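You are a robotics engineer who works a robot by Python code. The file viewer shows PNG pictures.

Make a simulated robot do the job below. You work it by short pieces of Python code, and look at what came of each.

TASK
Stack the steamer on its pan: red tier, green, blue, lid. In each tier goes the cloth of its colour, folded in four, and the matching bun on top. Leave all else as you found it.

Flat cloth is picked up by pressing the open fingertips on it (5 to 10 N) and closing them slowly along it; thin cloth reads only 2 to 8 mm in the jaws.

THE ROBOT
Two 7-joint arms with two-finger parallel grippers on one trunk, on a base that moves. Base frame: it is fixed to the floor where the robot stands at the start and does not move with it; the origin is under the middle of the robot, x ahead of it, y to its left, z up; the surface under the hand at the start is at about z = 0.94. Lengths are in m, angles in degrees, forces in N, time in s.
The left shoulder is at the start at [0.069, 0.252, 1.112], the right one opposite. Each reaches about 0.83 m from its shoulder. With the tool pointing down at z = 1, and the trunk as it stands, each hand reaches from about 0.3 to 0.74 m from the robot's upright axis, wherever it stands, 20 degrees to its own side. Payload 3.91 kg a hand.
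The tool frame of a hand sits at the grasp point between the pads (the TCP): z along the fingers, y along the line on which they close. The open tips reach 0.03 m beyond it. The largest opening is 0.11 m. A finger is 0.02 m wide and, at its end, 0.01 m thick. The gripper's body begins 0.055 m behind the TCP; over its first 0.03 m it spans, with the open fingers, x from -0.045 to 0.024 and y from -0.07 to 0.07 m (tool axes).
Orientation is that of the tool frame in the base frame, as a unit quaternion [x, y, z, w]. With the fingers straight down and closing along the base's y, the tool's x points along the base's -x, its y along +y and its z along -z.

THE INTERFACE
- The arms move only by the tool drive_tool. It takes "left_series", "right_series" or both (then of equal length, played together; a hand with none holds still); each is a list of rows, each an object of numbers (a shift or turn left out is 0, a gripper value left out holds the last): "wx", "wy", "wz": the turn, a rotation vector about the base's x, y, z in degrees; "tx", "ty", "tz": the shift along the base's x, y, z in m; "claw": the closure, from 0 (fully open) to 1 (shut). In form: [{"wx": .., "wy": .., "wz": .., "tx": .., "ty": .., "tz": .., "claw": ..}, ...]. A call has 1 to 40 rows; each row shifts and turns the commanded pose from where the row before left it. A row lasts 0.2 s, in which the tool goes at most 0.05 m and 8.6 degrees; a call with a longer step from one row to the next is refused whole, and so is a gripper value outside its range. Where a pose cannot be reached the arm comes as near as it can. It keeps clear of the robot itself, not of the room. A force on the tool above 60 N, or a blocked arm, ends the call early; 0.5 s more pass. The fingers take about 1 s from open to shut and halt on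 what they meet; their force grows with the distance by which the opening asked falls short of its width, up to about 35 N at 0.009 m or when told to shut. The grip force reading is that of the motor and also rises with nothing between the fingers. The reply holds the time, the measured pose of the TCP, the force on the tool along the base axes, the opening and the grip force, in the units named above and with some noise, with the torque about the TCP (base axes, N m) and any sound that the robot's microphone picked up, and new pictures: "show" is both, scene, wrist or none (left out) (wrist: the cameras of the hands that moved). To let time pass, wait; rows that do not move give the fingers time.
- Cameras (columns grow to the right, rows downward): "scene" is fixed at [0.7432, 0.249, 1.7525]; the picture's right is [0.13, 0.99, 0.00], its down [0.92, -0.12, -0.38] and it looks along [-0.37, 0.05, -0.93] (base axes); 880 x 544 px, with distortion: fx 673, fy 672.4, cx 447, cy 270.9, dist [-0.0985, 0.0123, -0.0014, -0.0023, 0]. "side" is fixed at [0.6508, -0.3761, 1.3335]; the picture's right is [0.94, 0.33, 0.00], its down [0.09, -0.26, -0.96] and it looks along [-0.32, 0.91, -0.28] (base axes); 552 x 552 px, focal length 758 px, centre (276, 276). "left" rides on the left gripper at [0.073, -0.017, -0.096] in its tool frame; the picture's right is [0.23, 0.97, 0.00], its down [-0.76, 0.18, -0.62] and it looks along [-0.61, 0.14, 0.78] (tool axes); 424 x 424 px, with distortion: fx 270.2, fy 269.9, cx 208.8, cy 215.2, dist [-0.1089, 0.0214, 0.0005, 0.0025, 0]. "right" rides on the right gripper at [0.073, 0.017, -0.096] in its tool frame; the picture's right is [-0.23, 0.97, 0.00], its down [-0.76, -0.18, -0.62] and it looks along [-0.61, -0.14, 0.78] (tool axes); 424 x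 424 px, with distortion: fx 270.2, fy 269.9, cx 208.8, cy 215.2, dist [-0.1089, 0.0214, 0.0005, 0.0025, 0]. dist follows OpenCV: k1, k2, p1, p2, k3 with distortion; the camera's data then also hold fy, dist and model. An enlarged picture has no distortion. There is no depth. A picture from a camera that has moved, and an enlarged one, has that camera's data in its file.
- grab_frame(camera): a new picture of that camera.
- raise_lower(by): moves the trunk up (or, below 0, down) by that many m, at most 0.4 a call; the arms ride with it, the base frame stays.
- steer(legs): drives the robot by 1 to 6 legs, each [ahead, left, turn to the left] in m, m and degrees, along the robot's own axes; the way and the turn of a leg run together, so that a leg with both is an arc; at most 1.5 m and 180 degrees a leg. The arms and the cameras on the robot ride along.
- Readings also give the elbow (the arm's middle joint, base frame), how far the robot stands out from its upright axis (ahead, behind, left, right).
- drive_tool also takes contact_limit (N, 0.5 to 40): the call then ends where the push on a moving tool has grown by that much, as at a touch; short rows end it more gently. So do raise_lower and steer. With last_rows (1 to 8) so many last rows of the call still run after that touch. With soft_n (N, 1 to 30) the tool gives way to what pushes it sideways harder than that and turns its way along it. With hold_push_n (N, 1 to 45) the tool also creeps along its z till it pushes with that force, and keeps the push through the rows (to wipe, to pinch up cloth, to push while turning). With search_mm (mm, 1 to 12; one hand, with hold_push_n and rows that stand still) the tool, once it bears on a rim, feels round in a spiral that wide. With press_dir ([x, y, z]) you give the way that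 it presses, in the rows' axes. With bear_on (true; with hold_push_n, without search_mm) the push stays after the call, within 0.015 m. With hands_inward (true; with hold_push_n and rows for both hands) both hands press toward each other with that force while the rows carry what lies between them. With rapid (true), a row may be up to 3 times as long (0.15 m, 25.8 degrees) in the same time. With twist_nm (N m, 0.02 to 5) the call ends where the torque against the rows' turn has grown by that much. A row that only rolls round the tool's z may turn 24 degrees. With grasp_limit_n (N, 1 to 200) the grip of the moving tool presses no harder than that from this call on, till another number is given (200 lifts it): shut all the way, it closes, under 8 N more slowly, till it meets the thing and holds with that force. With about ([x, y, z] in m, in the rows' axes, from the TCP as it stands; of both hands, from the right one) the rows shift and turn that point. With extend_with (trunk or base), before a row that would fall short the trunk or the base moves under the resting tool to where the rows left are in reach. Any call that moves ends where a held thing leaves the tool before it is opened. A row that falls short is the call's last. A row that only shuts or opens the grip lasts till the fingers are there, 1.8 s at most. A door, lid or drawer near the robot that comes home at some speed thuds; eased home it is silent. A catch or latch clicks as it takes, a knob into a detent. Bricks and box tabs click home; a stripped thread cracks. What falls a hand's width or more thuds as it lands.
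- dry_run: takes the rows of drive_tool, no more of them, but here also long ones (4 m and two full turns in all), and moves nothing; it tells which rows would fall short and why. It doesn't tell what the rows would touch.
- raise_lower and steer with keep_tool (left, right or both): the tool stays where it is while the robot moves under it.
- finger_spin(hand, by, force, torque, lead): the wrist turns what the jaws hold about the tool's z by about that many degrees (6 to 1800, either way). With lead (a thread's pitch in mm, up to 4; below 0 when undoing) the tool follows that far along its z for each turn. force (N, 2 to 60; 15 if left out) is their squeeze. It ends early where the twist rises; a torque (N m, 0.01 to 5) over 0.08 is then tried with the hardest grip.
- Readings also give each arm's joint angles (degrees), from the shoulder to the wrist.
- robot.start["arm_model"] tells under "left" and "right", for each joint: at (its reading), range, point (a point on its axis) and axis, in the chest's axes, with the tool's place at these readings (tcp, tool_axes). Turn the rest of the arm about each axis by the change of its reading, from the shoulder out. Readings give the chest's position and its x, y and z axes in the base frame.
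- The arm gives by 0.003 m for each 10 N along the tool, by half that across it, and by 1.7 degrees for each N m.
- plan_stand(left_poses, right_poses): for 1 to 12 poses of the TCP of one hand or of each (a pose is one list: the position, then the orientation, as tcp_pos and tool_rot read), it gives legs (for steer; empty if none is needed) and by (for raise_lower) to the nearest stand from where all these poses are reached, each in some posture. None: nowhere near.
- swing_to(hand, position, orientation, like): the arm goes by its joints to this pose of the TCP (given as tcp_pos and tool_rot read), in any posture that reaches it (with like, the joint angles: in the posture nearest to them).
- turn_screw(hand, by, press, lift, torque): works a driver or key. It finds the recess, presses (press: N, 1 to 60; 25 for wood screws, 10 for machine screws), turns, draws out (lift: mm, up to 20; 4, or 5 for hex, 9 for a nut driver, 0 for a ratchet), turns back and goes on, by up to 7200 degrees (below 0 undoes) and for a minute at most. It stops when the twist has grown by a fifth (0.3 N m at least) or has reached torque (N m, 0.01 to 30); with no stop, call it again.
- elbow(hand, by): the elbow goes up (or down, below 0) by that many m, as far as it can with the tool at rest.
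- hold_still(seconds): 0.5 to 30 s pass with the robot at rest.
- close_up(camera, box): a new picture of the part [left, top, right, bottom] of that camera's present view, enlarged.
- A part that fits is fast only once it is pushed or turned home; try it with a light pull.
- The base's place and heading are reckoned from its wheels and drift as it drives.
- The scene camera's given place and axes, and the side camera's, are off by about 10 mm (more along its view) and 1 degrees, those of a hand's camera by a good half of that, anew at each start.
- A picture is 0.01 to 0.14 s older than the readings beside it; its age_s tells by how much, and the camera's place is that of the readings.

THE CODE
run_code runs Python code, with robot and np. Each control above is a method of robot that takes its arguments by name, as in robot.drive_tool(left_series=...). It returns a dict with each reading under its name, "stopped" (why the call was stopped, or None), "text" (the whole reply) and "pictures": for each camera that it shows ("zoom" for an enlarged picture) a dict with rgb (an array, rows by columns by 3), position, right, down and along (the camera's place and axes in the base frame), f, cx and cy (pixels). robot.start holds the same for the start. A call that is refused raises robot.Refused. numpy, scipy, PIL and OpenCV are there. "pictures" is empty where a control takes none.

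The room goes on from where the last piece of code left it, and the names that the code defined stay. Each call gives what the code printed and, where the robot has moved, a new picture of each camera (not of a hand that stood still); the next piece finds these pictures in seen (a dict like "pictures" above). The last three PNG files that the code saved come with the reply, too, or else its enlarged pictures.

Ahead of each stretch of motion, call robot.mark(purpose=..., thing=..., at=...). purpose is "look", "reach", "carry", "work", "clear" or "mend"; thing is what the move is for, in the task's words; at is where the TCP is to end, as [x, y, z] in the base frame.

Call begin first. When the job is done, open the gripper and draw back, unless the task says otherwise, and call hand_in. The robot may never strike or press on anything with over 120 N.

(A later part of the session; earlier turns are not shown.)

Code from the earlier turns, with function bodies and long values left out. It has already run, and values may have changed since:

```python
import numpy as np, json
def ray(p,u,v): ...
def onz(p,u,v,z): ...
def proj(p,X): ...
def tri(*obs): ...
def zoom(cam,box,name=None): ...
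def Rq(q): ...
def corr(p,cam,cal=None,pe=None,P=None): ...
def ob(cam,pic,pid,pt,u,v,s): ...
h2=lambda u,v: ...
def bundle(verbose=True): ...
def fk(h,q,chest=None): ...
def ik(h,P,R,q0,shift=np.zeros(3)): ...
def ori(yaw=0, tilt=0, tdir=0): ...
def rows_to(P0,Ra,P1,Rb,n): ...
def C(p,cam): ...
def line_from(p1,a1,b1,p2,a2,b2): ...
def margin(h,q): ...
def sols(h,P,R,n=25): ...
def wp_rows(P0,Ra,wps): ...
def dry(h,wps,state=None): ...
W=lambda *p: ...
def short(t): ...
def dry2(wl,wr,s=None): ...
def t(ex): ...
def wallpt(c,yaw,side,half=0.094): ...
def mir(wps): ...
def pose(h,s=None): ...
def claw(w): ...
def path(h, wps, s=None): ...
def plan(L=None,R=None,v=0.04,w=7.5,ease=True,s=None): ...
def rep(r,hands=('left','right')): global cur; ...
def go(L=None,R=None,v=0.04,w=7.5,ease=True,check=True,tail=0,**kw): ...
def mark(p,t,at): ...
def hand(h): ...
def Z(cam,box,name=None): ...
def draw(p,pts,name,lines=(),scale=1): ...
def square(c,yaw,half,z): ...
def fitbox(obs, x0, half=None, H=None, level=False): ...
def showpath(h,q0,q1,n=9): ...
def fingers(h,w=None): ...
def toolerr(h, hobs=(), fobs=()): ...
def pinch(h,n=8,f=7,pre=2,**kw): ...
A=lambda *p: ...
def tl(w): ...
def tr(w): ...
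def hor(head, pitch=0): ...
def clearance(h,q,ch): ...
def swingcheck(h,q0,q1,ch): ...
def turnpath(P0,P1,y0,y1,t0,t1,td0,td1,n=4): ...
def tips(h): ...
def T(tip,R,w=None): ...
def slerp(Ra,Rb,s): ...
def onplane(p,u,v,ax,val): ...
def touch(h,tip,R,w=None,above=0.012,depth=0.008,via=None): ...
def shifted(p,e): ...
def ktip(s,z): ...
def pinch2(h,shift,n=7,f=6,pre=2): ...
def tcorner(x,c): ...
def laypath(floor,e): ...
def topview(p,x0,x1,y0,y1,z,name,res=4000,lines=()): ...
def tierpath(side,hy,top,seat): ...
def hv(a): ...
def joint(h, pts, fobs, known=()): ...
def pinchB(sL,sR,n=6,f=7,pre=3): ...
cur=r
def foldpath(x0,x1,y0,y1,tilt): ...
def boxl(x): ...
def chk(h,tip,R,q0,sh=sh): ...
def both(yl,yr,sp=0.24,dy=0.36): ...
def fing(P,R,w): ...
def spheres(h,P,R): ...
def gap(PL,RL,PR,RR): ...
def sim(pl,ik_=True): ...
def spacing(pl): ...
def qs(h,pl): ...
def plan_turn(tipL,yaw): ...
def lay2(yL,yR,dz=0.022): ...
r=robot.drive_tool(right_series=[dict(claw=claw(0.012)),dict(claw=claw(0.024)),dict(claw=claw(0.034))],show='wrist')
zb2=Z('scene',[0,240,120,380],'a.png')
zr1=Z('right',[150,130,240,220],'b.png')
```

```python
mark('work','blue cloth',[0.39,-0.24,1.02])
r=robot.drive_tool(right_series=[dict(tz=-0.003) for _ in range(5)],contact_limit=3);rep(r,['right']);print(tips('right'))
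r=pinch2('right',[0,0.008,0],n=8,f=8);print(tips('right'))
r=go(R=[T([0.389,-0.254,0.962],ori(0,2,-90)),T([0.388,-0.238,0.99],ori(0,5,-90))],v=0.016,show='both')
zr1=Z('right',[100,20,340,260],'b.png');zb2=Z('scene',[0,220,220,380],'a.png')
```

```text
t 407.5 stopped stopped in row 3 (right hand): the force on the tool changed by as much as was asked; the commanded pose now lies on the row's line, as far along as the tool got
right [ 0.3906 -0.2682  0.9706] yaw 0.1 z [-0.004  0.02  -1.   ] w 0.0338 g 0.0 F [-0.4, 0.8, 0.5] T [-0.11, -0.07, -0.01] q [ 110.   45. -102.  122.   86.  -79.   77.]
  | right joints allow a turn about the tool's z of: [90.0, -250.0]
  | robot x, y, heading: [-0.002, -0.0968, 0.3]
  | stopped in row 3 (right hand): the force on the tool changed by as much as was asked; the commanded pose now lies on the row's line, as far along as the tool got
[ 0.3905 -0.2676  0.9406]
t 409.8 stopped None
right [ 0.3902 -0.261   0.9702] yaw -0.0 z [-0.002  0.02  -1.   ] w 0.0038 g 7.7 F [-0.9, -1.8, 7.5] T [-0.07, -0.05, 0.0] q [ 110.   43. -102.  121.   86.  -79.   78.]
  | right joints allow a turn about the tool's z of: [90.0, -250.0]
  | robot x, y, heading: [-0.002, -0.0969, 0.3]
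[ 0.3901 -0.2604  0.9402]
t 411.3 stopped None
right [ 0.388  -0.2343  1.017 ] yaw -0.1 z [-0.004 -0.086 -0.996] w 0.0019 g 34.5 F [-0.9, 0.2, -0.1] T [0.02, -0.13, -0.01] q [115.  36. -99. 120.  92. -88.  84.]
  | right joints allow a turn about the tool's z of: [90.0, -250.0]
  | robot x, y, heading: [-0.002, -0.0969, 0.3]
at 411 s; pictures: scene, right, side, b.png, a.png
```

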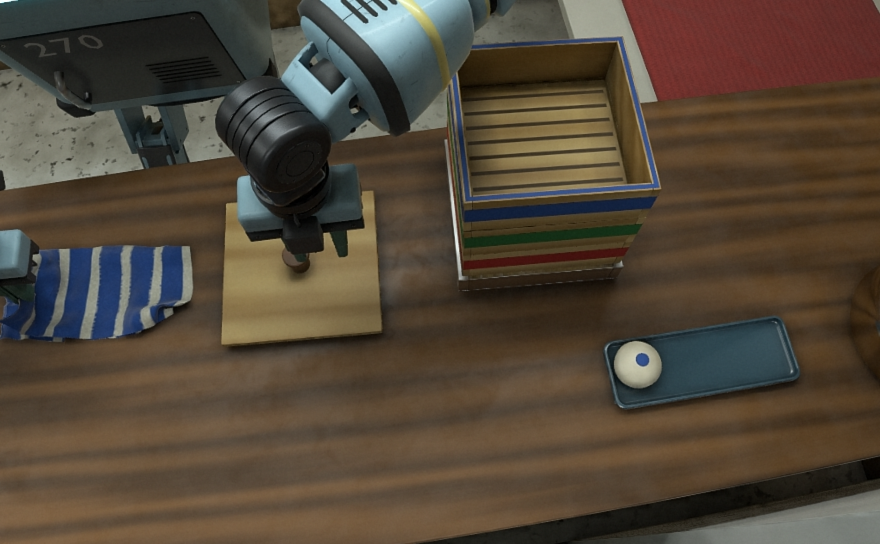

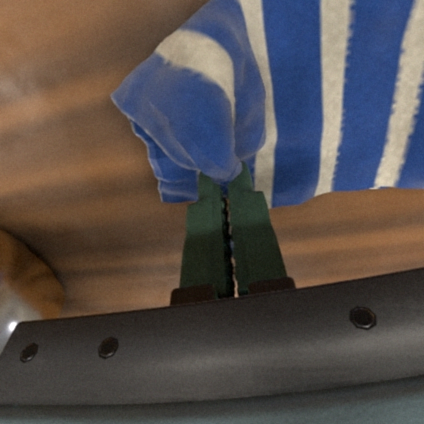

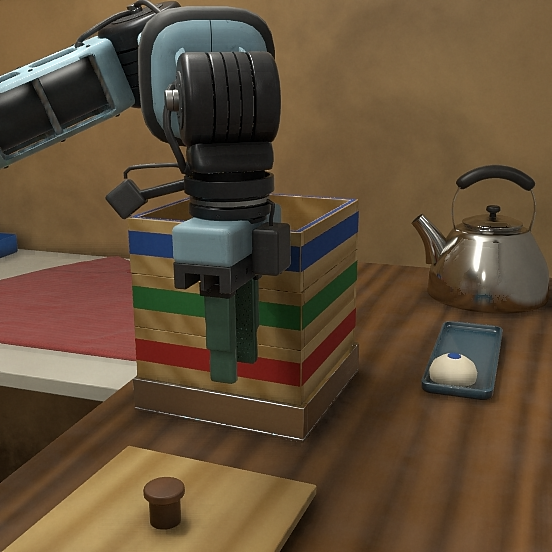

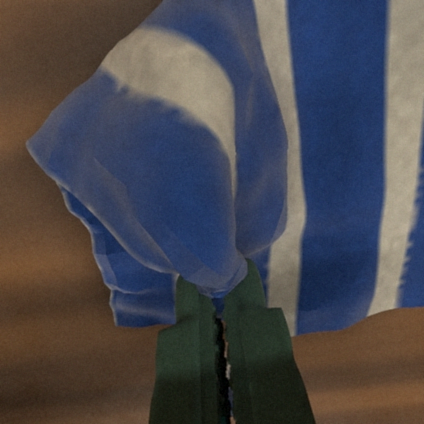

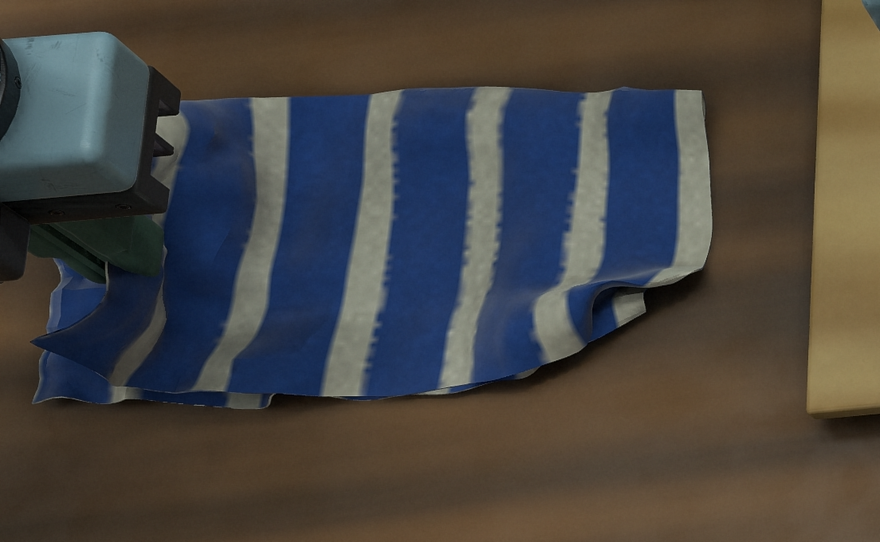

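```python
print('bottom',[onz(zr1,*uv,0.943).round(4)[:2] for uv in [(62,190),(90,230),(100,270),(112,300),(116,325),(160,325)]])
print('scene',[onz(zb2,*uv,0.946).round(4)[:2] for uv in [(33,403),(42,365),(52,290),(58,262),(265,407),(380,400),(705,90),(712,262),(645,313)]])
print(tips('right'))
```

```text
bottom [array([ 0.3611, -0.2937]), array([ 0.3782, -0.2891]), array([ 0.396 , -0.2916]), array([ 0.4113, -0.2917]), array([ 0.4248, -0.2946]), array([ 0.4282, -0.2742])]
scene [array([ 0.4251, -0.2904]), array([ 0.4101, -0.289 ]), array([ 0.3794, -0.2891]), array([ 0.3678, -0.2883]), array([ 0.4386, -0.203 ]), array([ 0.4417, -0.1599]), array([ 0.3273, -0.0393]), array([ 0.4023, -0.0357]), array([ 0.42 , -0.061])]
[ 0.3879 -0.2369  0.9871]
at 411 s; pictures: none, as the robot has not moved
```

```python
mark('mend','blue cloth',[0.384,-0.2555,0.981])
r=go(R=[T([0.385,-0.25,0.968],ori(0,1,-90)),T([0.384,-0.2555,0.951],ori(0,1.0,90))],v=0.016)
r=robot.drive_tool(right_series=[dict(claw=claw(0.024)),dict(claw=claw(0.046))],show='wrist');rep(r,['right']);print(tips('right'))
zr1=Z('right',[120,60,330,270],'b.png');zb2=Z('scene',[0,240,120,380],'a.png')
```

```text
t 412.5 stopped None
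right [ 0.3842 -0.2568  0.9808] yaw 0.2 z [ 0.004  0.018 -1.   ] w 0.0019 g 34.9 F [-0.9, -0.1, 0.9] T [-0.01, -0.13, -0.01] q [ 110.   43. -101.  123.   87.  -80.   80.]
  | right joints allow a turn about the tool's z of: [90.0, -250.0]
  | robot x, y, heading: [-0.0021, -0.0968, 0.3]
t 413.4 stopped None
right [ 0.3843 -0.2568  0.981 ] yaw 0.2 z [ 0.004  0.018 -1.   ] w 0.0459 g 0.1 F [-1.0, 0.2, 0.2] T [-0.01, -0.13, -0.01] q [ 110.   43. -101.  123.   87.  -80.   80.]
  | right joints allow a turn about the tool's z of: [90.0, -250.0]
  | robot x, y, heading: [-0.002, -0.0968, 0.3]
[ 0.3844 -0.2563  0.951 ]
at 413 s; pictures: scene, right, side, b.png, a.png
```

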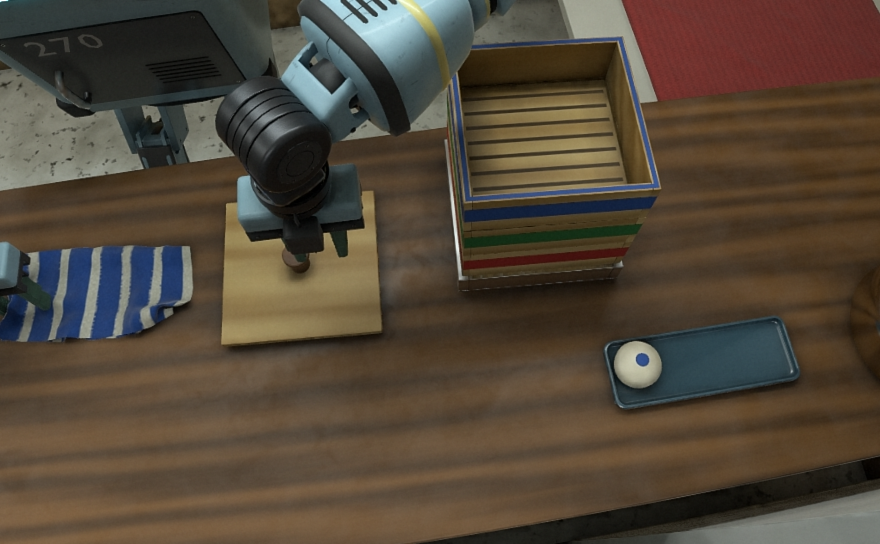

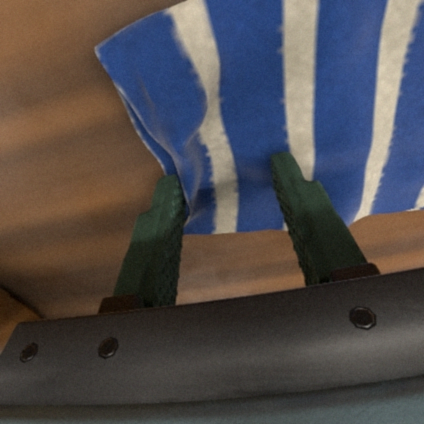

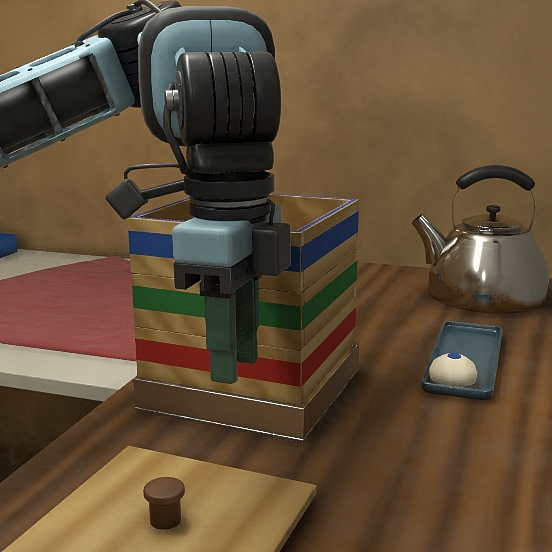

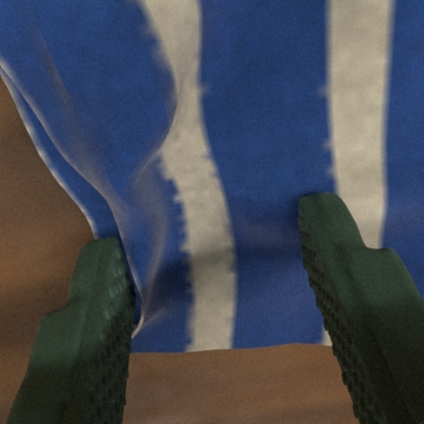

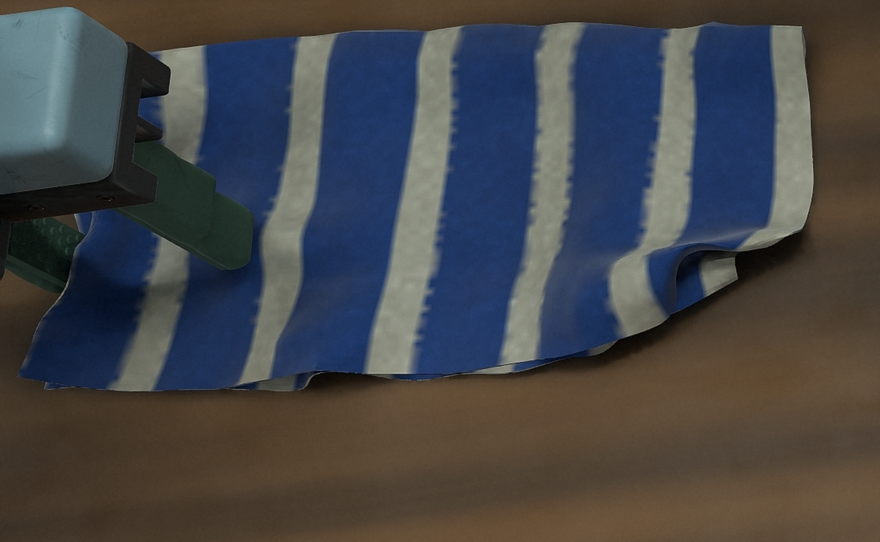

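```python
print('bottom',[onz(zr1,*uv,0.942).round(4)[:2] for uv in [(10,90),(42,160),(62,190),(85,218),(96,238)]])
print('scene',[onz(zb2,*uv,0.946).round(4)[:2] for uv in [(18,375),(45,388),(78,218)]])
print([np.round(f[:4],4) for f in fingers('right')])
```

```text
bottom [array([ 0.3376, -0.2945]), array([ 0.3548, -0.2936]), array([ 0.3636, -0.2917]), array([ 0.3727, -0.2885]), array([ 0.3792, -0.2876])]
scene [array([ 0.4213, -0.2973]), array([ 0.4271, -0.2878]), array([ 0.3668, -0.2845])]
[array([[ 0.3943, -0.2333,  0.9515],
       [ 0.3743, -0.2334,  0.9514],
       [ 0.3743, -0.2234,  0.9516],
       [ 0.3943, -0.2233,  0.9516]]), array([[ 0.3945, -0.2792,  0.9506],
       [ 0.3745, -0.2792,  0.9506],
       [ 0.3746, -0.2892,  0.9504],
       [ 0.3946, -0.2892,  0.9505]])]
at 413 s; pictures: none, as the robot has not moved
```

```python
mark('work','blue cloth',[0.384,-0.22,1.015])
r=robot.drive_tool(right_series=[dict(ty=0.004,tz=-0.003)]+[dict(tz=-0.003) for _ in range(5)],contact_limit=3);rep(r,['right']);print(tips('right'))
w0=cur['right_gripper_width'];n=10
rows=[dict(tz=0.0)]*2+[dict(ty=0.0011,claw=claw(w0*(1-(i+1)/n))) for i in range(n)]+[dict(claw=1.0)]*3
r=robot.drive_tool(right_series=rows,hold_push_n=8,show='wrist');rep(r,['right']);print(tips('right'))
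zr0=Z('right',[120,60,330,270],'c.png')
```

```text
t 415.0 stopped stopped in row 5 (right hand): the force on the tool changed by as much as was asked; the commanded pose now lies on the row's line, as far along as the tool got
right [ 0.3837 -0.2524  0.9708] yaw 0.2 z [ 0.004  0.018 -1.   ] w 0.0459 g 0.1 F [-0.9, 0.6, 0.8] T [-0.09, -0.12, -0.01] q [ 109.   42. -102.  122.   85.  -79.   80.]
  | right joints allow a turn about the tool's z of: [90.0, -250.0]
  | robot x, y, heading: [-0.002, -0.0968, 0.3]
  | stopped in row 5 (right hand): the force on the tool changed by as much as was asked; the commanded pose now lies on the row's line, as far along as the tool got
[ 0.3838 -0.2519  0.9408]
t 418.1 stopped None
right [ 0.3842 -0.2419  0.97  ] yaw 0.0 z [ 0.002  0.018 -1.   ] w 0.003 g 6.6 F [-1.5, -1.1, 7.0] T [-0.08, -0.1, -0.02] q [ 109.   40. -101.  122.   85.  -80.   82.]
  | right joints allow a turn about the tool's z of: [90.0, -250.0]
  | robot x, y, heading: [-0.002, -0.0968, 0.3]
[ 0.3843 -0.2414  0.94  ]
at 418 s; pictures: scene, right, side, c.png
```

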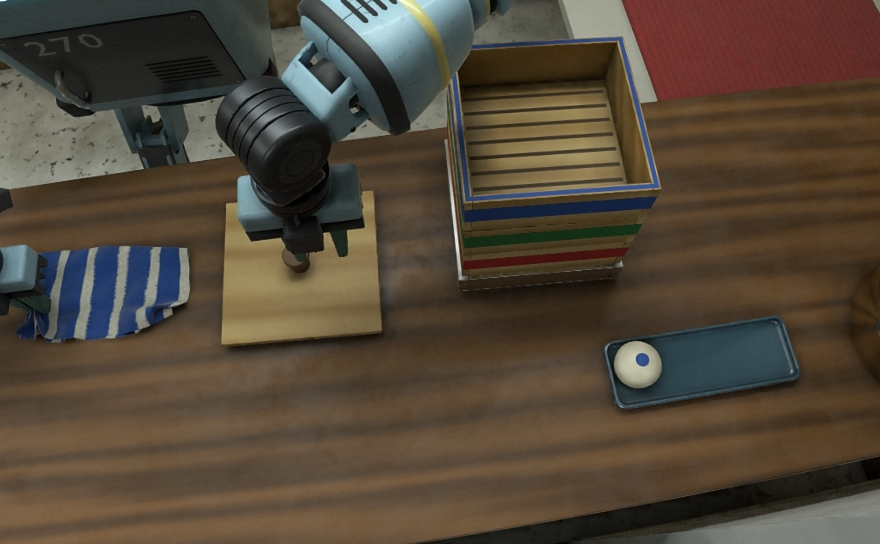

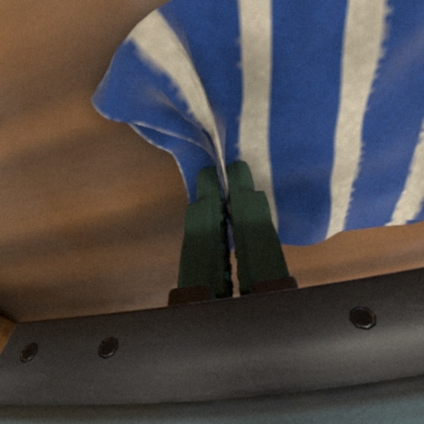

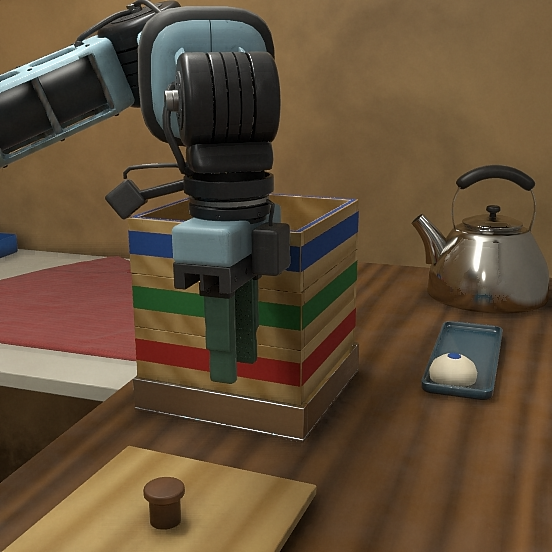

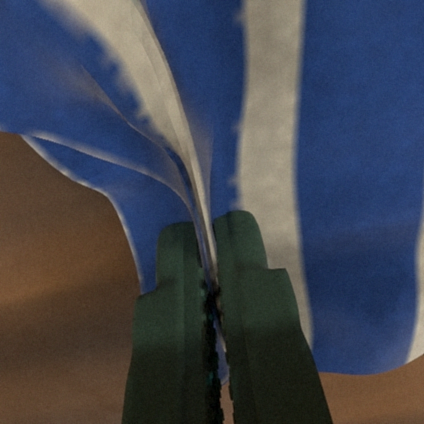

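```python
r=go(R=[T([0.384,-0.239,0.958],ori(0,1,-90)),T([0.383,-0.226,0.988],ori(0,5,-90))],v=0.012,show='both',grasp_limit_n=9)
zr1=Z('right',[80,20,340,280],'b.png');zb2=Z('scene',[0,220,220,380],'a.png')
```

```text
t 419.8 stopped None
right [ 0.3836 -0.2232  1.0155] yaw 0.2 z [-0.002 -0.086 -0.996] w 0.003 g 7.0 F [-1.2, 0.3, -0.3] T [-0.02, -0.16, 0.0] q [114.  34. -98. 120.  92. -88.  85.]
  | right joints allow a turn about the tool's z of: [80.0, -250.0]
  | robot x, y, heading: [-0.002, -0.0968, 0.3]
at 420 s; pictures: scene, right, side, b.png, a.png
```

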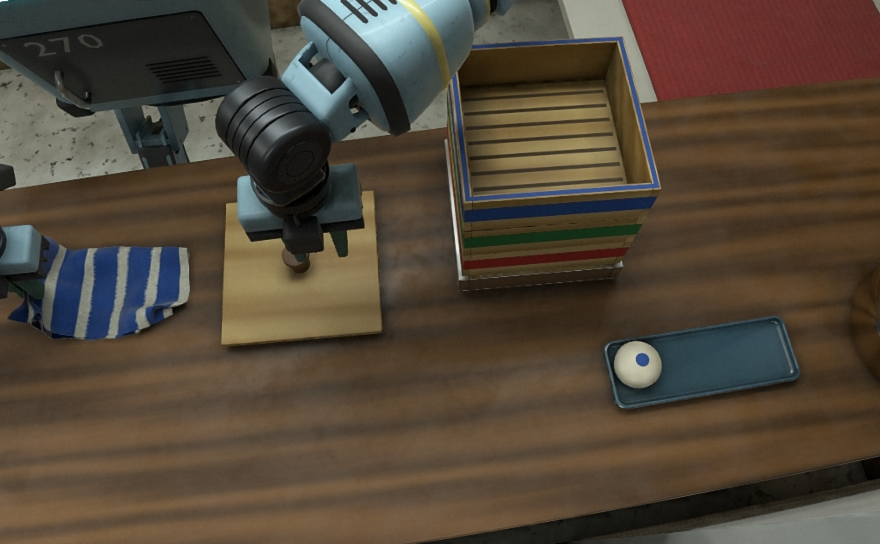

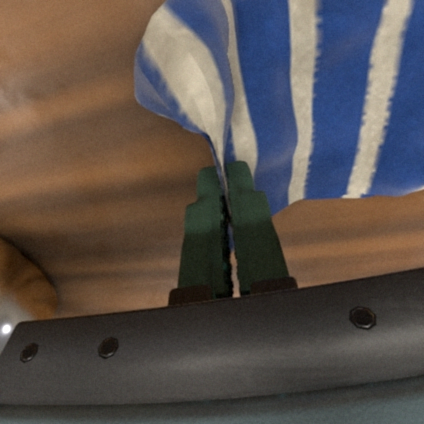

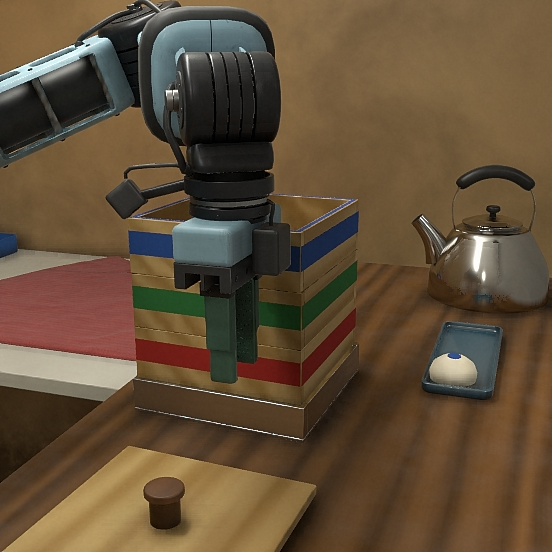

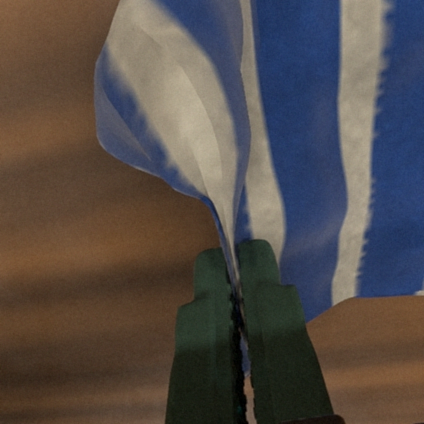

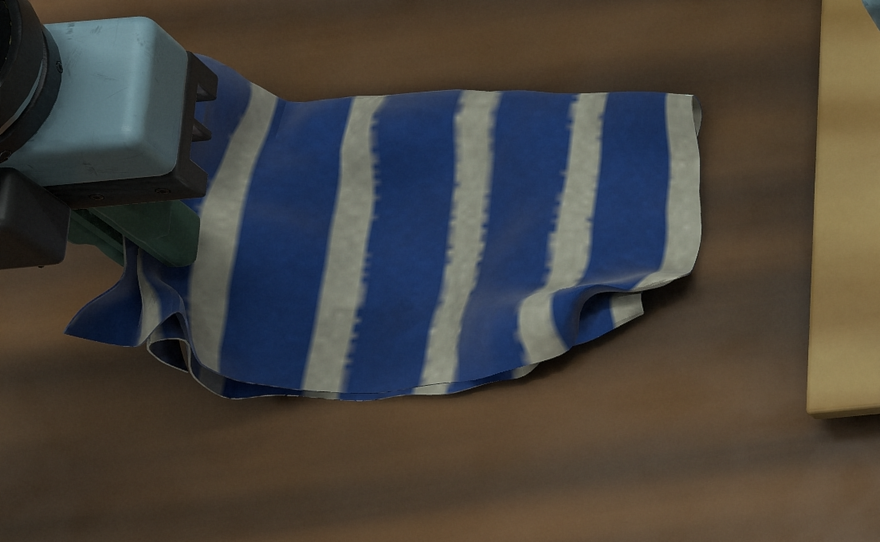

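```python
Rp=[T([0.383,-0.20,0.998],ori(0,10,-90)),T([0.383,-0.165,1.0],ori(0,20,-90)),T([0.383,-0.133,0.985],ori(0,30,-90)),T([0.383,-0.112,0.962],ori(0,36,-90))]
print(min(s[0] for s in sim(plan(None,Rp+[T([0.383,-0.03,0.96],ori(0,12,-90))],0.016),False)))
mark('work','blue cloth',Rp[-1][0])
r=go(R=Rp,v=0.016,show='both')
zr1=Z('right',[80,0,380,300],'b.png');zb2=Z('scene',[40,220,220,380],'a.png')
```

```text
-0.010962448756529936
t 422.5 stopped None
right [ 0.3821 -0.0941  0.9855] yaw -0.2 z [ 0.008 -0.588 -0.809] w 0.003 g 5.9 F [-1.2, 0.0, 0.2] T [0.04, -0.13, 0.07] q [ 118.   -9. -114.   87.  104. -102.   91.]
  | right joints allow a turn about the tool's z of: [80.0, -260.0]
  | robot x, y, heading: [-0.002, -0.0969, 0.3]
at 422 s; pictures: scene, right, side, b.png, a.png
```

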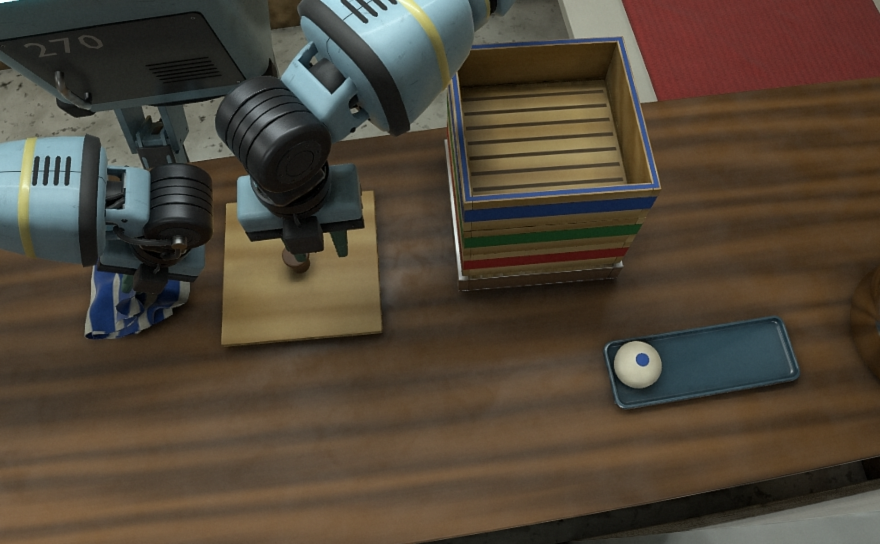

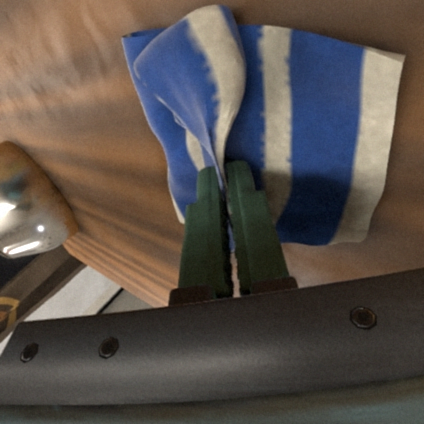

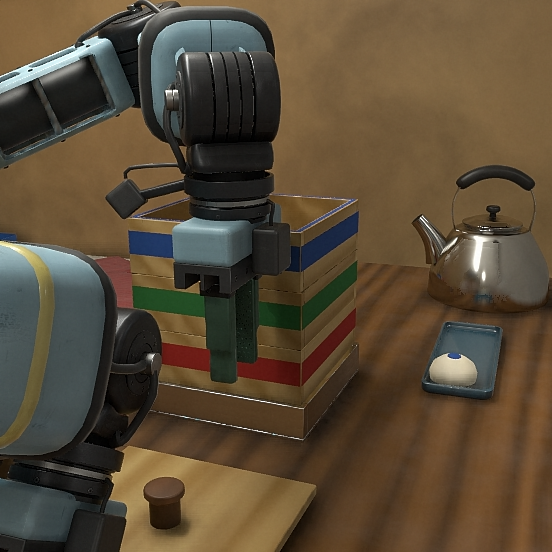

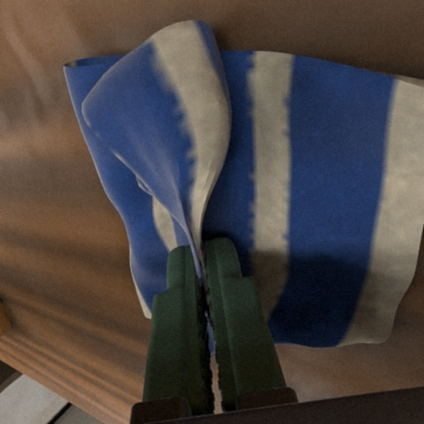

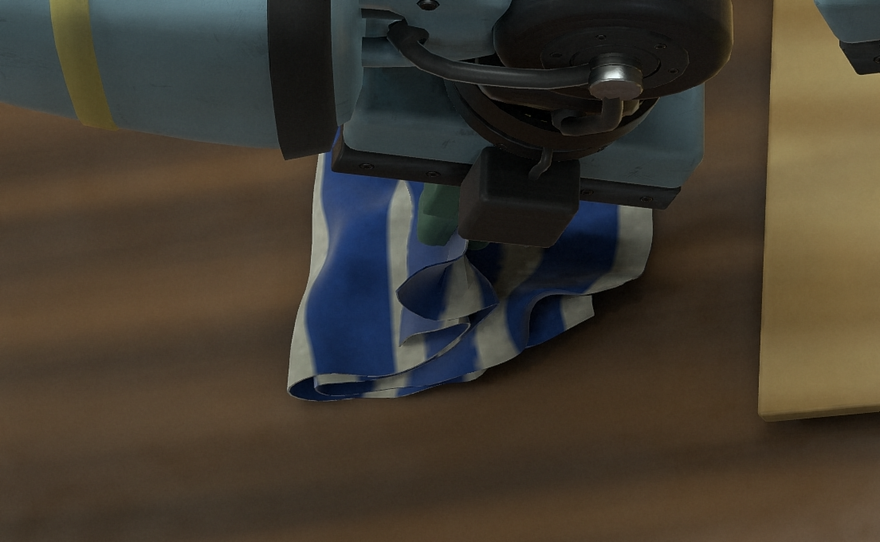

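```python
print(gap(*pose('left'),*pose('right')))
Rp=[T([0.381,-0.098,0.960],ori(0,24,-90)),T([0.379,-0.068,0.957],ori(0,12,-90)),T([0.378,-0.03,0.957],ori(0,3,-90)),T([0.378,-0.022,0.995],ori(0,0,-90))]
g_=[round(float(s[0]),3) for s in sim(plan(None,Rp,0.014),False)];print(g_)
assert min(g_)>=gap(*pose('left'),*pose('right'))[0]-0.002
mark('work','blue cloth',Rp[-1][0])
r=robot.drive_tool(right_series=[dict(claw=claw(0.026))],grasp_limit_n=200);rep(r,['right'])
r=go(R=Rp,v=0.014,show='both')
zr1=Z('right',[0,0,260,260],'b.png');zb2=Z('scene',[60,220,220,360],'a.png')
```

```text
(np.float64(-0.002388803307618176), (np.int64(2), np.int64(12)))
[0.002, 0.012, 0.02, 0.026, 0.022, 0.02, 0.022, 0.023, 0.024, 0.026]
t 423.0 stopped None
right [ 0.3821 -0.094   0.9854] yaw -0.2 z [ 0.008 -0.588 -0.809] w 0.0259 g 0.1 F [-1.1, 0.0, 0.3] T [0.05, -0.11, 0.06] q [ 118.   -9. -114.   87.  104. -102.   91.]
  | right joints allow a turn about the tool's z of: [80.0, -260.0]
  | robot x, y, heading: [-0.002, -0.0968, 0.3]
t 425.5 stopped None
right [ 0.3787 -0.0219  1.0252] yaw 0.1 z [-0.008 -0.004 -1.   ] w 0.0259 g 0.1 F [-0.9, 0.4, 0.1] T [-0.03, -0.12, -0.02] q [117.   2. -99.  96.  99. -81.  93.]
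  | right joints allow a turn about the tool's z of: [80.0, -260.0]
  | robot x, y, heading: [-0.002, -0.0968, 0.3]
at 425 s; pictures: scene, right, side, b.png, a.png
```

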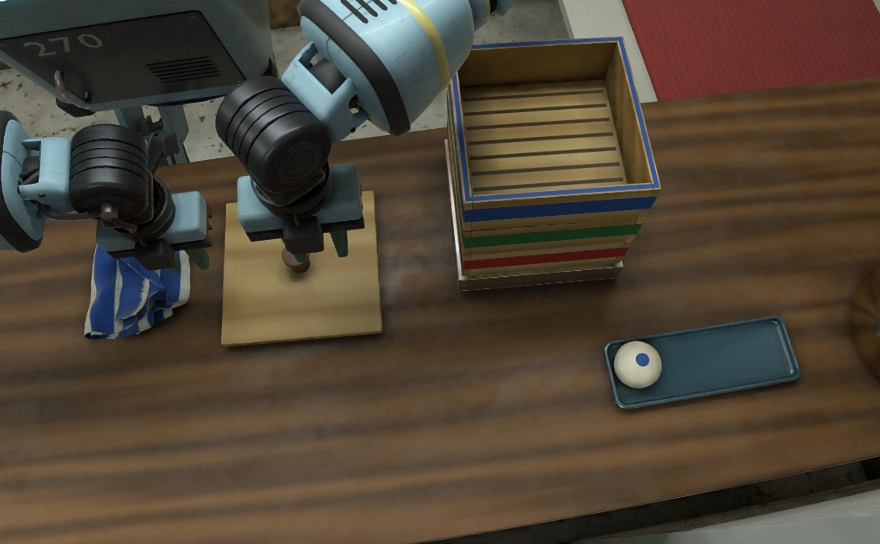

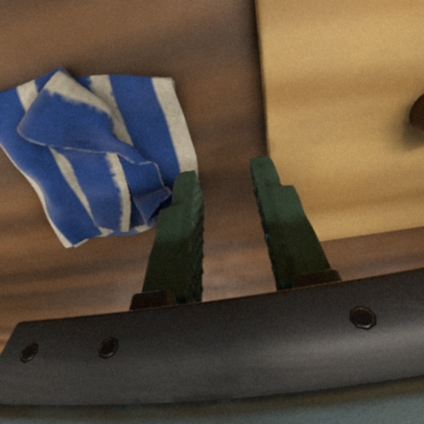

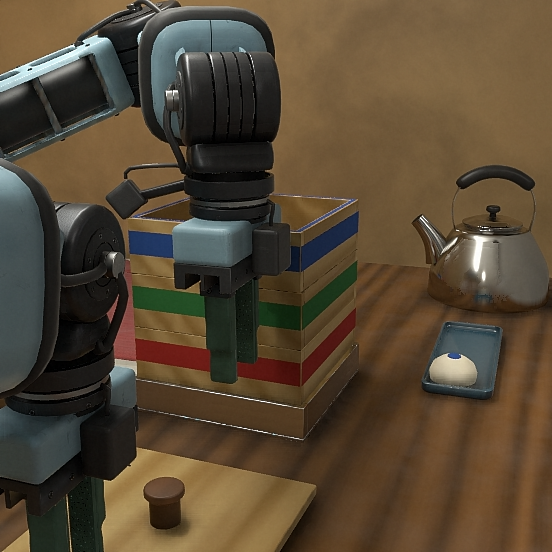

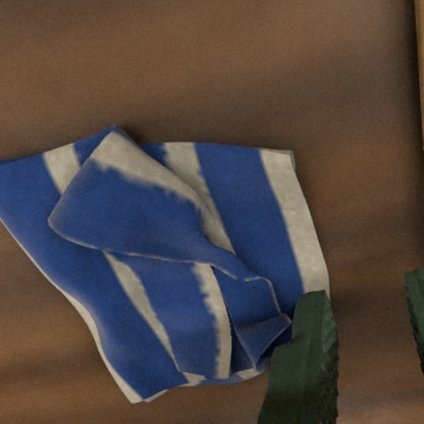

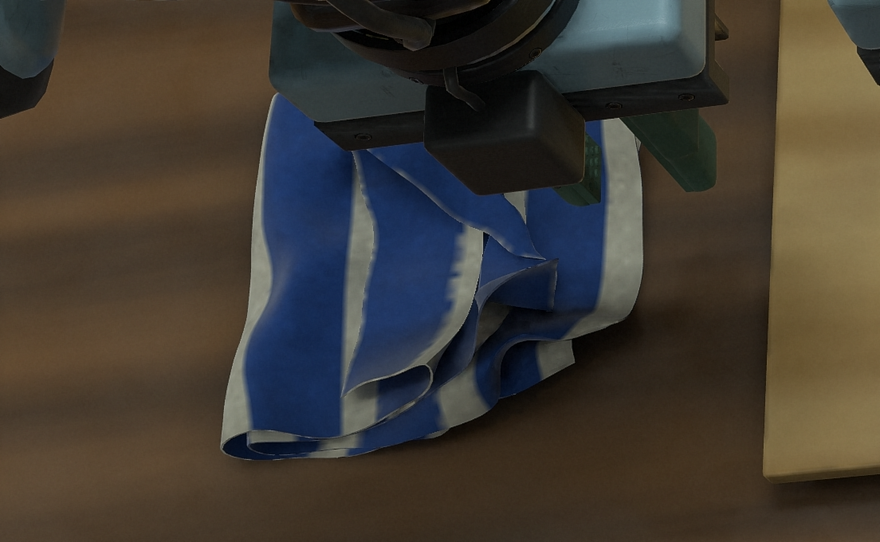

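```python
zA=zr1
print([onz(zA,*uv,0.957).round(3)[:2] for uv in [(50,222),(80,172),(115,127),(230,245),(270,280),(292,320),(178,370),(293,153),(135,403)]])
mark('mend','blue cloth',[0.345,-0.127,1.018])
r=go(R=[T([0.36,-0.08,1.0],ori(-20),0.028),T([0.345,-0.127,0.988],ori(-35),0.028)],v=0.03,show='both')
zB=Z('right',[110,30,330,250],'b.png');zb2=Z('scene',[60,220,220,360],'a.png')
```

```text
[array([ 0.335, -0.144]), array([ 0.321, -0.12 ]), array([ 0.311, -0.098]), array([ 0.36 , -0.076]), array([ 0.379, -0.065]), array([ 0.401, -0.062]), array([ 0.418, -0.131]), array([ 0.333, -0.04 ]), array([ 0.435, -0.167])]
t 427.1 stopped None
right [ 0.3443 -0.1271  1.0182] yaw -34.9 z [ 0.  0. -1.] w 0.0289 g 0.0 F [-0.8, 0.4, 0.1] T [-0.04, -0.1, -0.01] q [ 120.   19. -103.  119.   96.  -76.  133.]
  | right joints allow a turn about the tool's z of: [40.0, -300.0]
  | robot x, y, heading: [-0.002, -0.0968, 0.3]
at 427 s; pictures: scene, right, side, b.png, a.png
```

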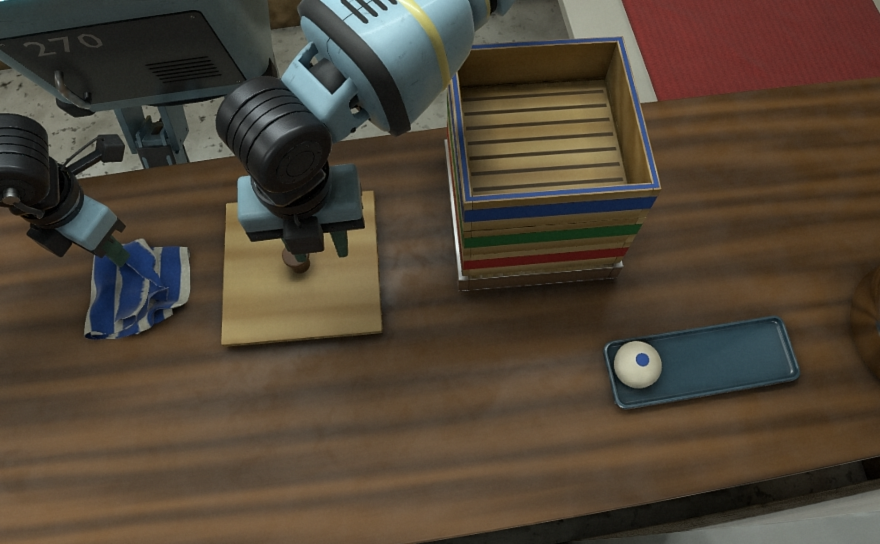

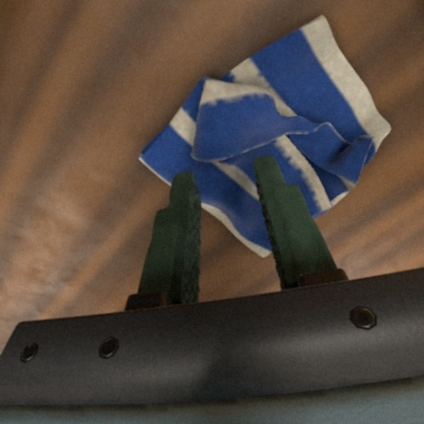

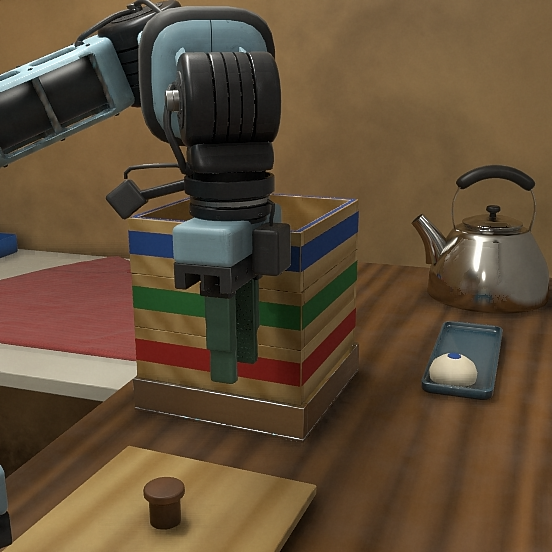

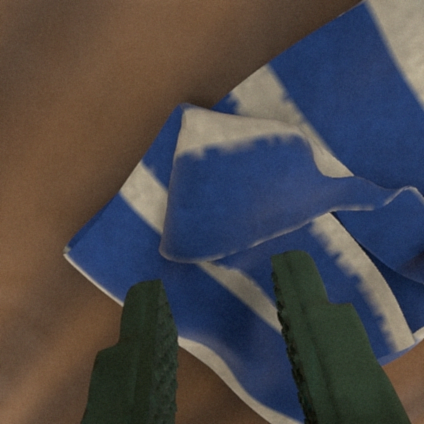

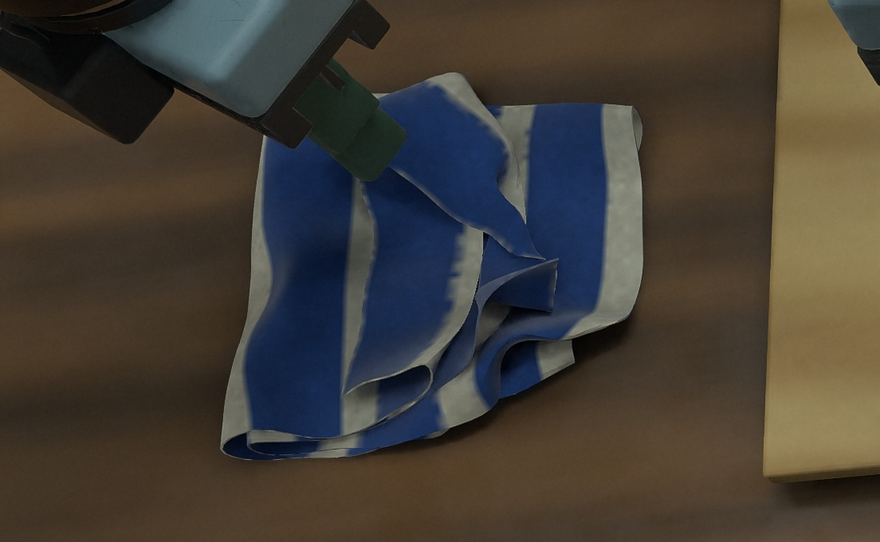

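```python
for nm,a,b in [('corner',(50,223),(162,256)),('crease@stripe',(88,160),(175,158)),('fold end',(114,128),(186,104)),('edge mid',(215,258),(330,208)),('stripe2 edge',(103,252),(198,262)),('farcorner',(270,280),(415,188)),('CL',(262,149),(363,2))]:
    X,res=tri((zA,*a),(zB,*b));print(nm,X.round(4),np.round(res[0]*1000,1))
print('spine near',onz(zB,65,252,0.95).round(4))
print([onz(zb2,*uv,z).round(4) for uv,z in [((345,393),0.96),((432,372),0.96),((556,260),0.965),((553,311),0.955),((222,445),0.955),((632,105),0.955),((630,318),0.96),((574,362),0.946)]])
```

```text
corner [ 0.3337 -0.1411  0.9597] 0.9
crease@stripe [ 0.3174 -0.116   0.9539] 0.8
fold end [ 0.3105 -0.1036  0.9482] 0.5
edge mid [ 0.3727 -0.0957  0.9338] 0.6
stripe2 edge [ 0.3536 -0.1435  0.9375] 2.5
farcorner [ 0.3872 -0.0715  0.9386] 0.1
CL [ 0.3302 -0.0536  0.9431] 0.4
spine near [ 0.3094 -0.1662  0.95  ]
[array([ 0.4268, -0.13  ,  0.96  ]), array([ 0.4233, -0.1022,  0.96  ]), array([ 0.3912, -0.0611,  0.965 ]), array([ 0.405 , -0.0656,  0.955 ]), array([ 0.4374, -0.171 ,  0.955 ]), array([ 0.3323, -0.0407,  0.955 ]), array([ 0.4131, -0.0383,  0.96  ]), array([ 0.4204, -0.0617,  0.946 ])]
at 427 s; pictures: none, as the robot has not moved
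```

```python
c=np.array([0.3335,-0.1287]);u=np.array([np.cos(np.radians(40)),np.sin(np.radians(40))])
mark('mend','blue cloth',[*c,0.978])
go(R=[T([*c,0.972],ori(-50),0.028),T([*c,0.948],ori(-50),0.028)],v=0.014)
zC=Z('right',[130,80,310,260],'c.png')
s=u*0.006/4
r=robot.drive_tool(right_series=[dict(tx=float(s[0]),ty=float(s[1]),claw=claw(w_)) for w_ in (0.021,0.014,0.007,0.0)]+[dict(claw=1.0)]*2);rep(r,['right'])
c2=c+u*0.006
r=go(R=[T([*c2,0.965],ori(-46)),T([c2[0]+0.002,c2[1]+0.012,0.987],ori(-25))],v=0.014,show='both')
zB=Z('right',[110,30,330,250],'b.png');zb2=Z('scene',[60,220,220,360],'a.png')
```

```text
t 429.0 stopped None
right [ 0.3337 -0.129   0.9779] yaw -50.2 z [ 0.002 -0.001 -1.   ] w 0.0278 g 0.0 F [-1.1, 0.2, 0.3] T [-0.02, -0.14, -0.01] q [ 117.   18. -108.  120.   91.  -73.  151.]
  | right joints allow a turn about the tool's z of: [20.0, -320.0]
  | robot x, y, heading: [-0.002, -0.0968, 0.3]
t 430.3 stopped None
right [ 0.3378 -0.1244  0.978 ] yaw -50.2 z [ 0.003 -0.004 -1.   ] w 0.0067 g 19.9 F [-1.0, 0.2, 0.3] T [-0.01, -0.12, 0.0] q [ 117.   17. -108.  119.   91.  -73.  151.]
  | right joints allow a turn about the tool's z of: [20.0, -320.0]
  | robot x, y, heading: [-0.002, -0.0968, 0.3]
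t 432.0 stopped None
right [ 0.3403 -0.1137  1.0167] yaw -25.1 z [ 0.002  0.002 -1.   ] w 0.0065 g 18.3 F [-1.2, 0.6, -0.1] T [-0.06, -0.17, 0.0] q [ 120.   16. -103.  118.   96.  -76.  125.]
  | right joints allow a turn about the tool's z of: [50.0, -290.0]
  | robot x, y, heading: [-0.002, -0.0969, 0.3]
at 432 s; pictures: scene, right, side, c.png, b.png, a.png
```

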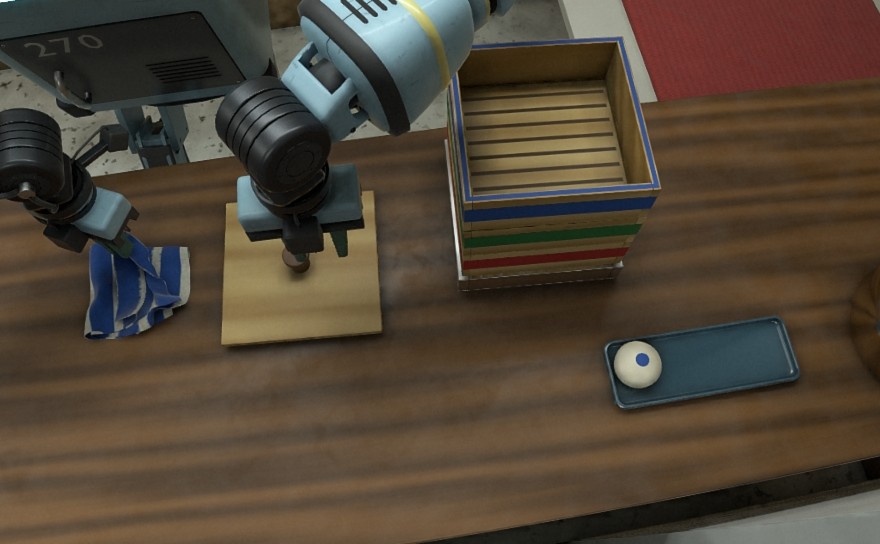

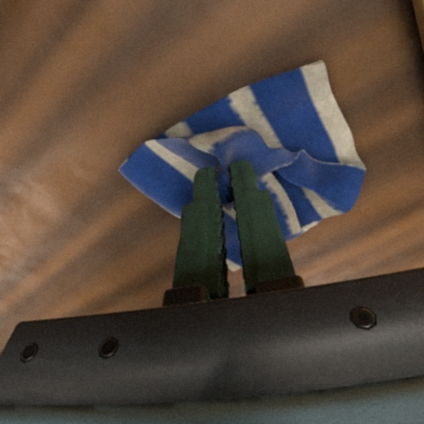

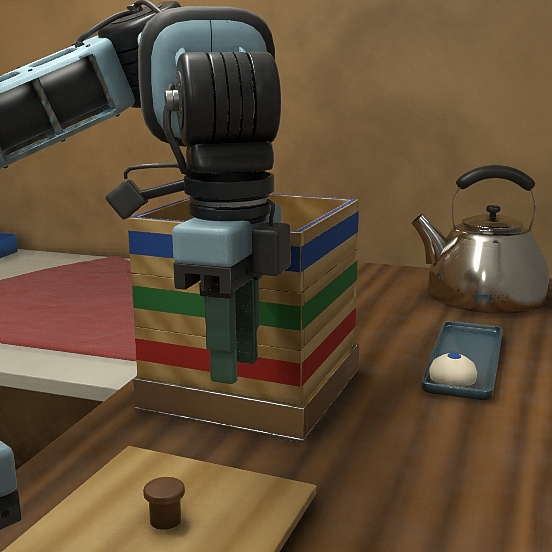

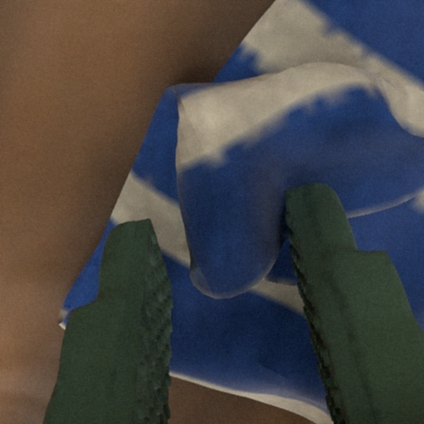

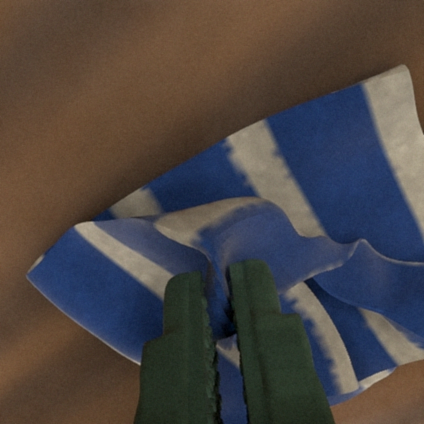

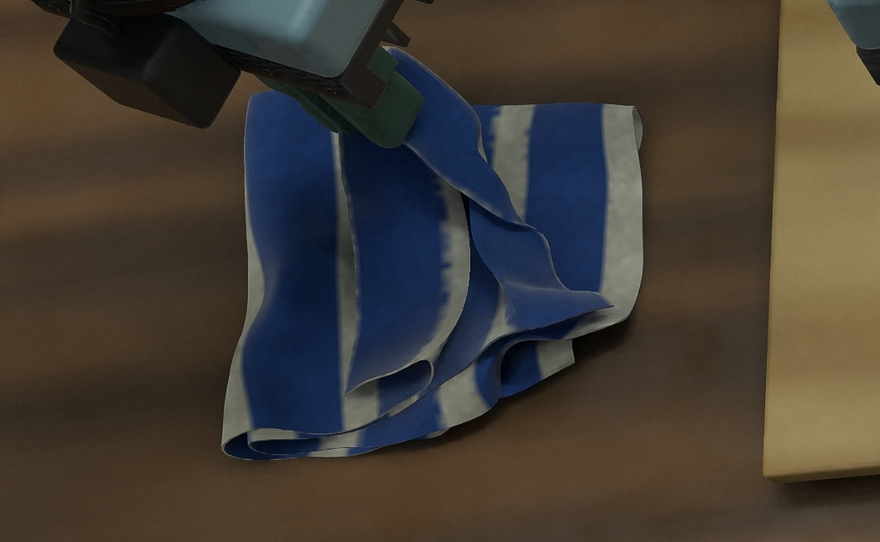

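```python
Rp=[T([0.338,-0.095,0.992],ori(15,4,0)),T([0.338,-0.071,0.98],ori(55,14,0)),T([0.340,-0.058,0.958],ori(80,24,0))]
print(min(s[0] for s in sim(plan(None,Rp,0.016),False)))
mark('mend','blue cloth',Rp[-1][0])
r=go(R=Rp,v=0.016,show='both')
zB=Z('right',[60,0,340,280],'b.png');zb2=Z('scene',[60,220,220,360],'a.png')
```

```text
0.11191443914934268
t 435.7 stopped None
right [ 0.3279 -0.0575  0.986 ] yaw 79.2 z [ 0.403 -0.002 -0.915] w 0.0024 g 4.7 F [-0.7, 0.2, -0.1] T [-0.01, -0.09, -0.03] q [ 124.   -1. -111.  122.   72.  -77.   46.]
  | right joints allow a turn about the tool's z of: [140.0, -180.0]
  | robot x, y, heading: [-0.002, -0.0969, 0.3]
at 436 s; pictures: scene, right, side, b.png, a.png
```

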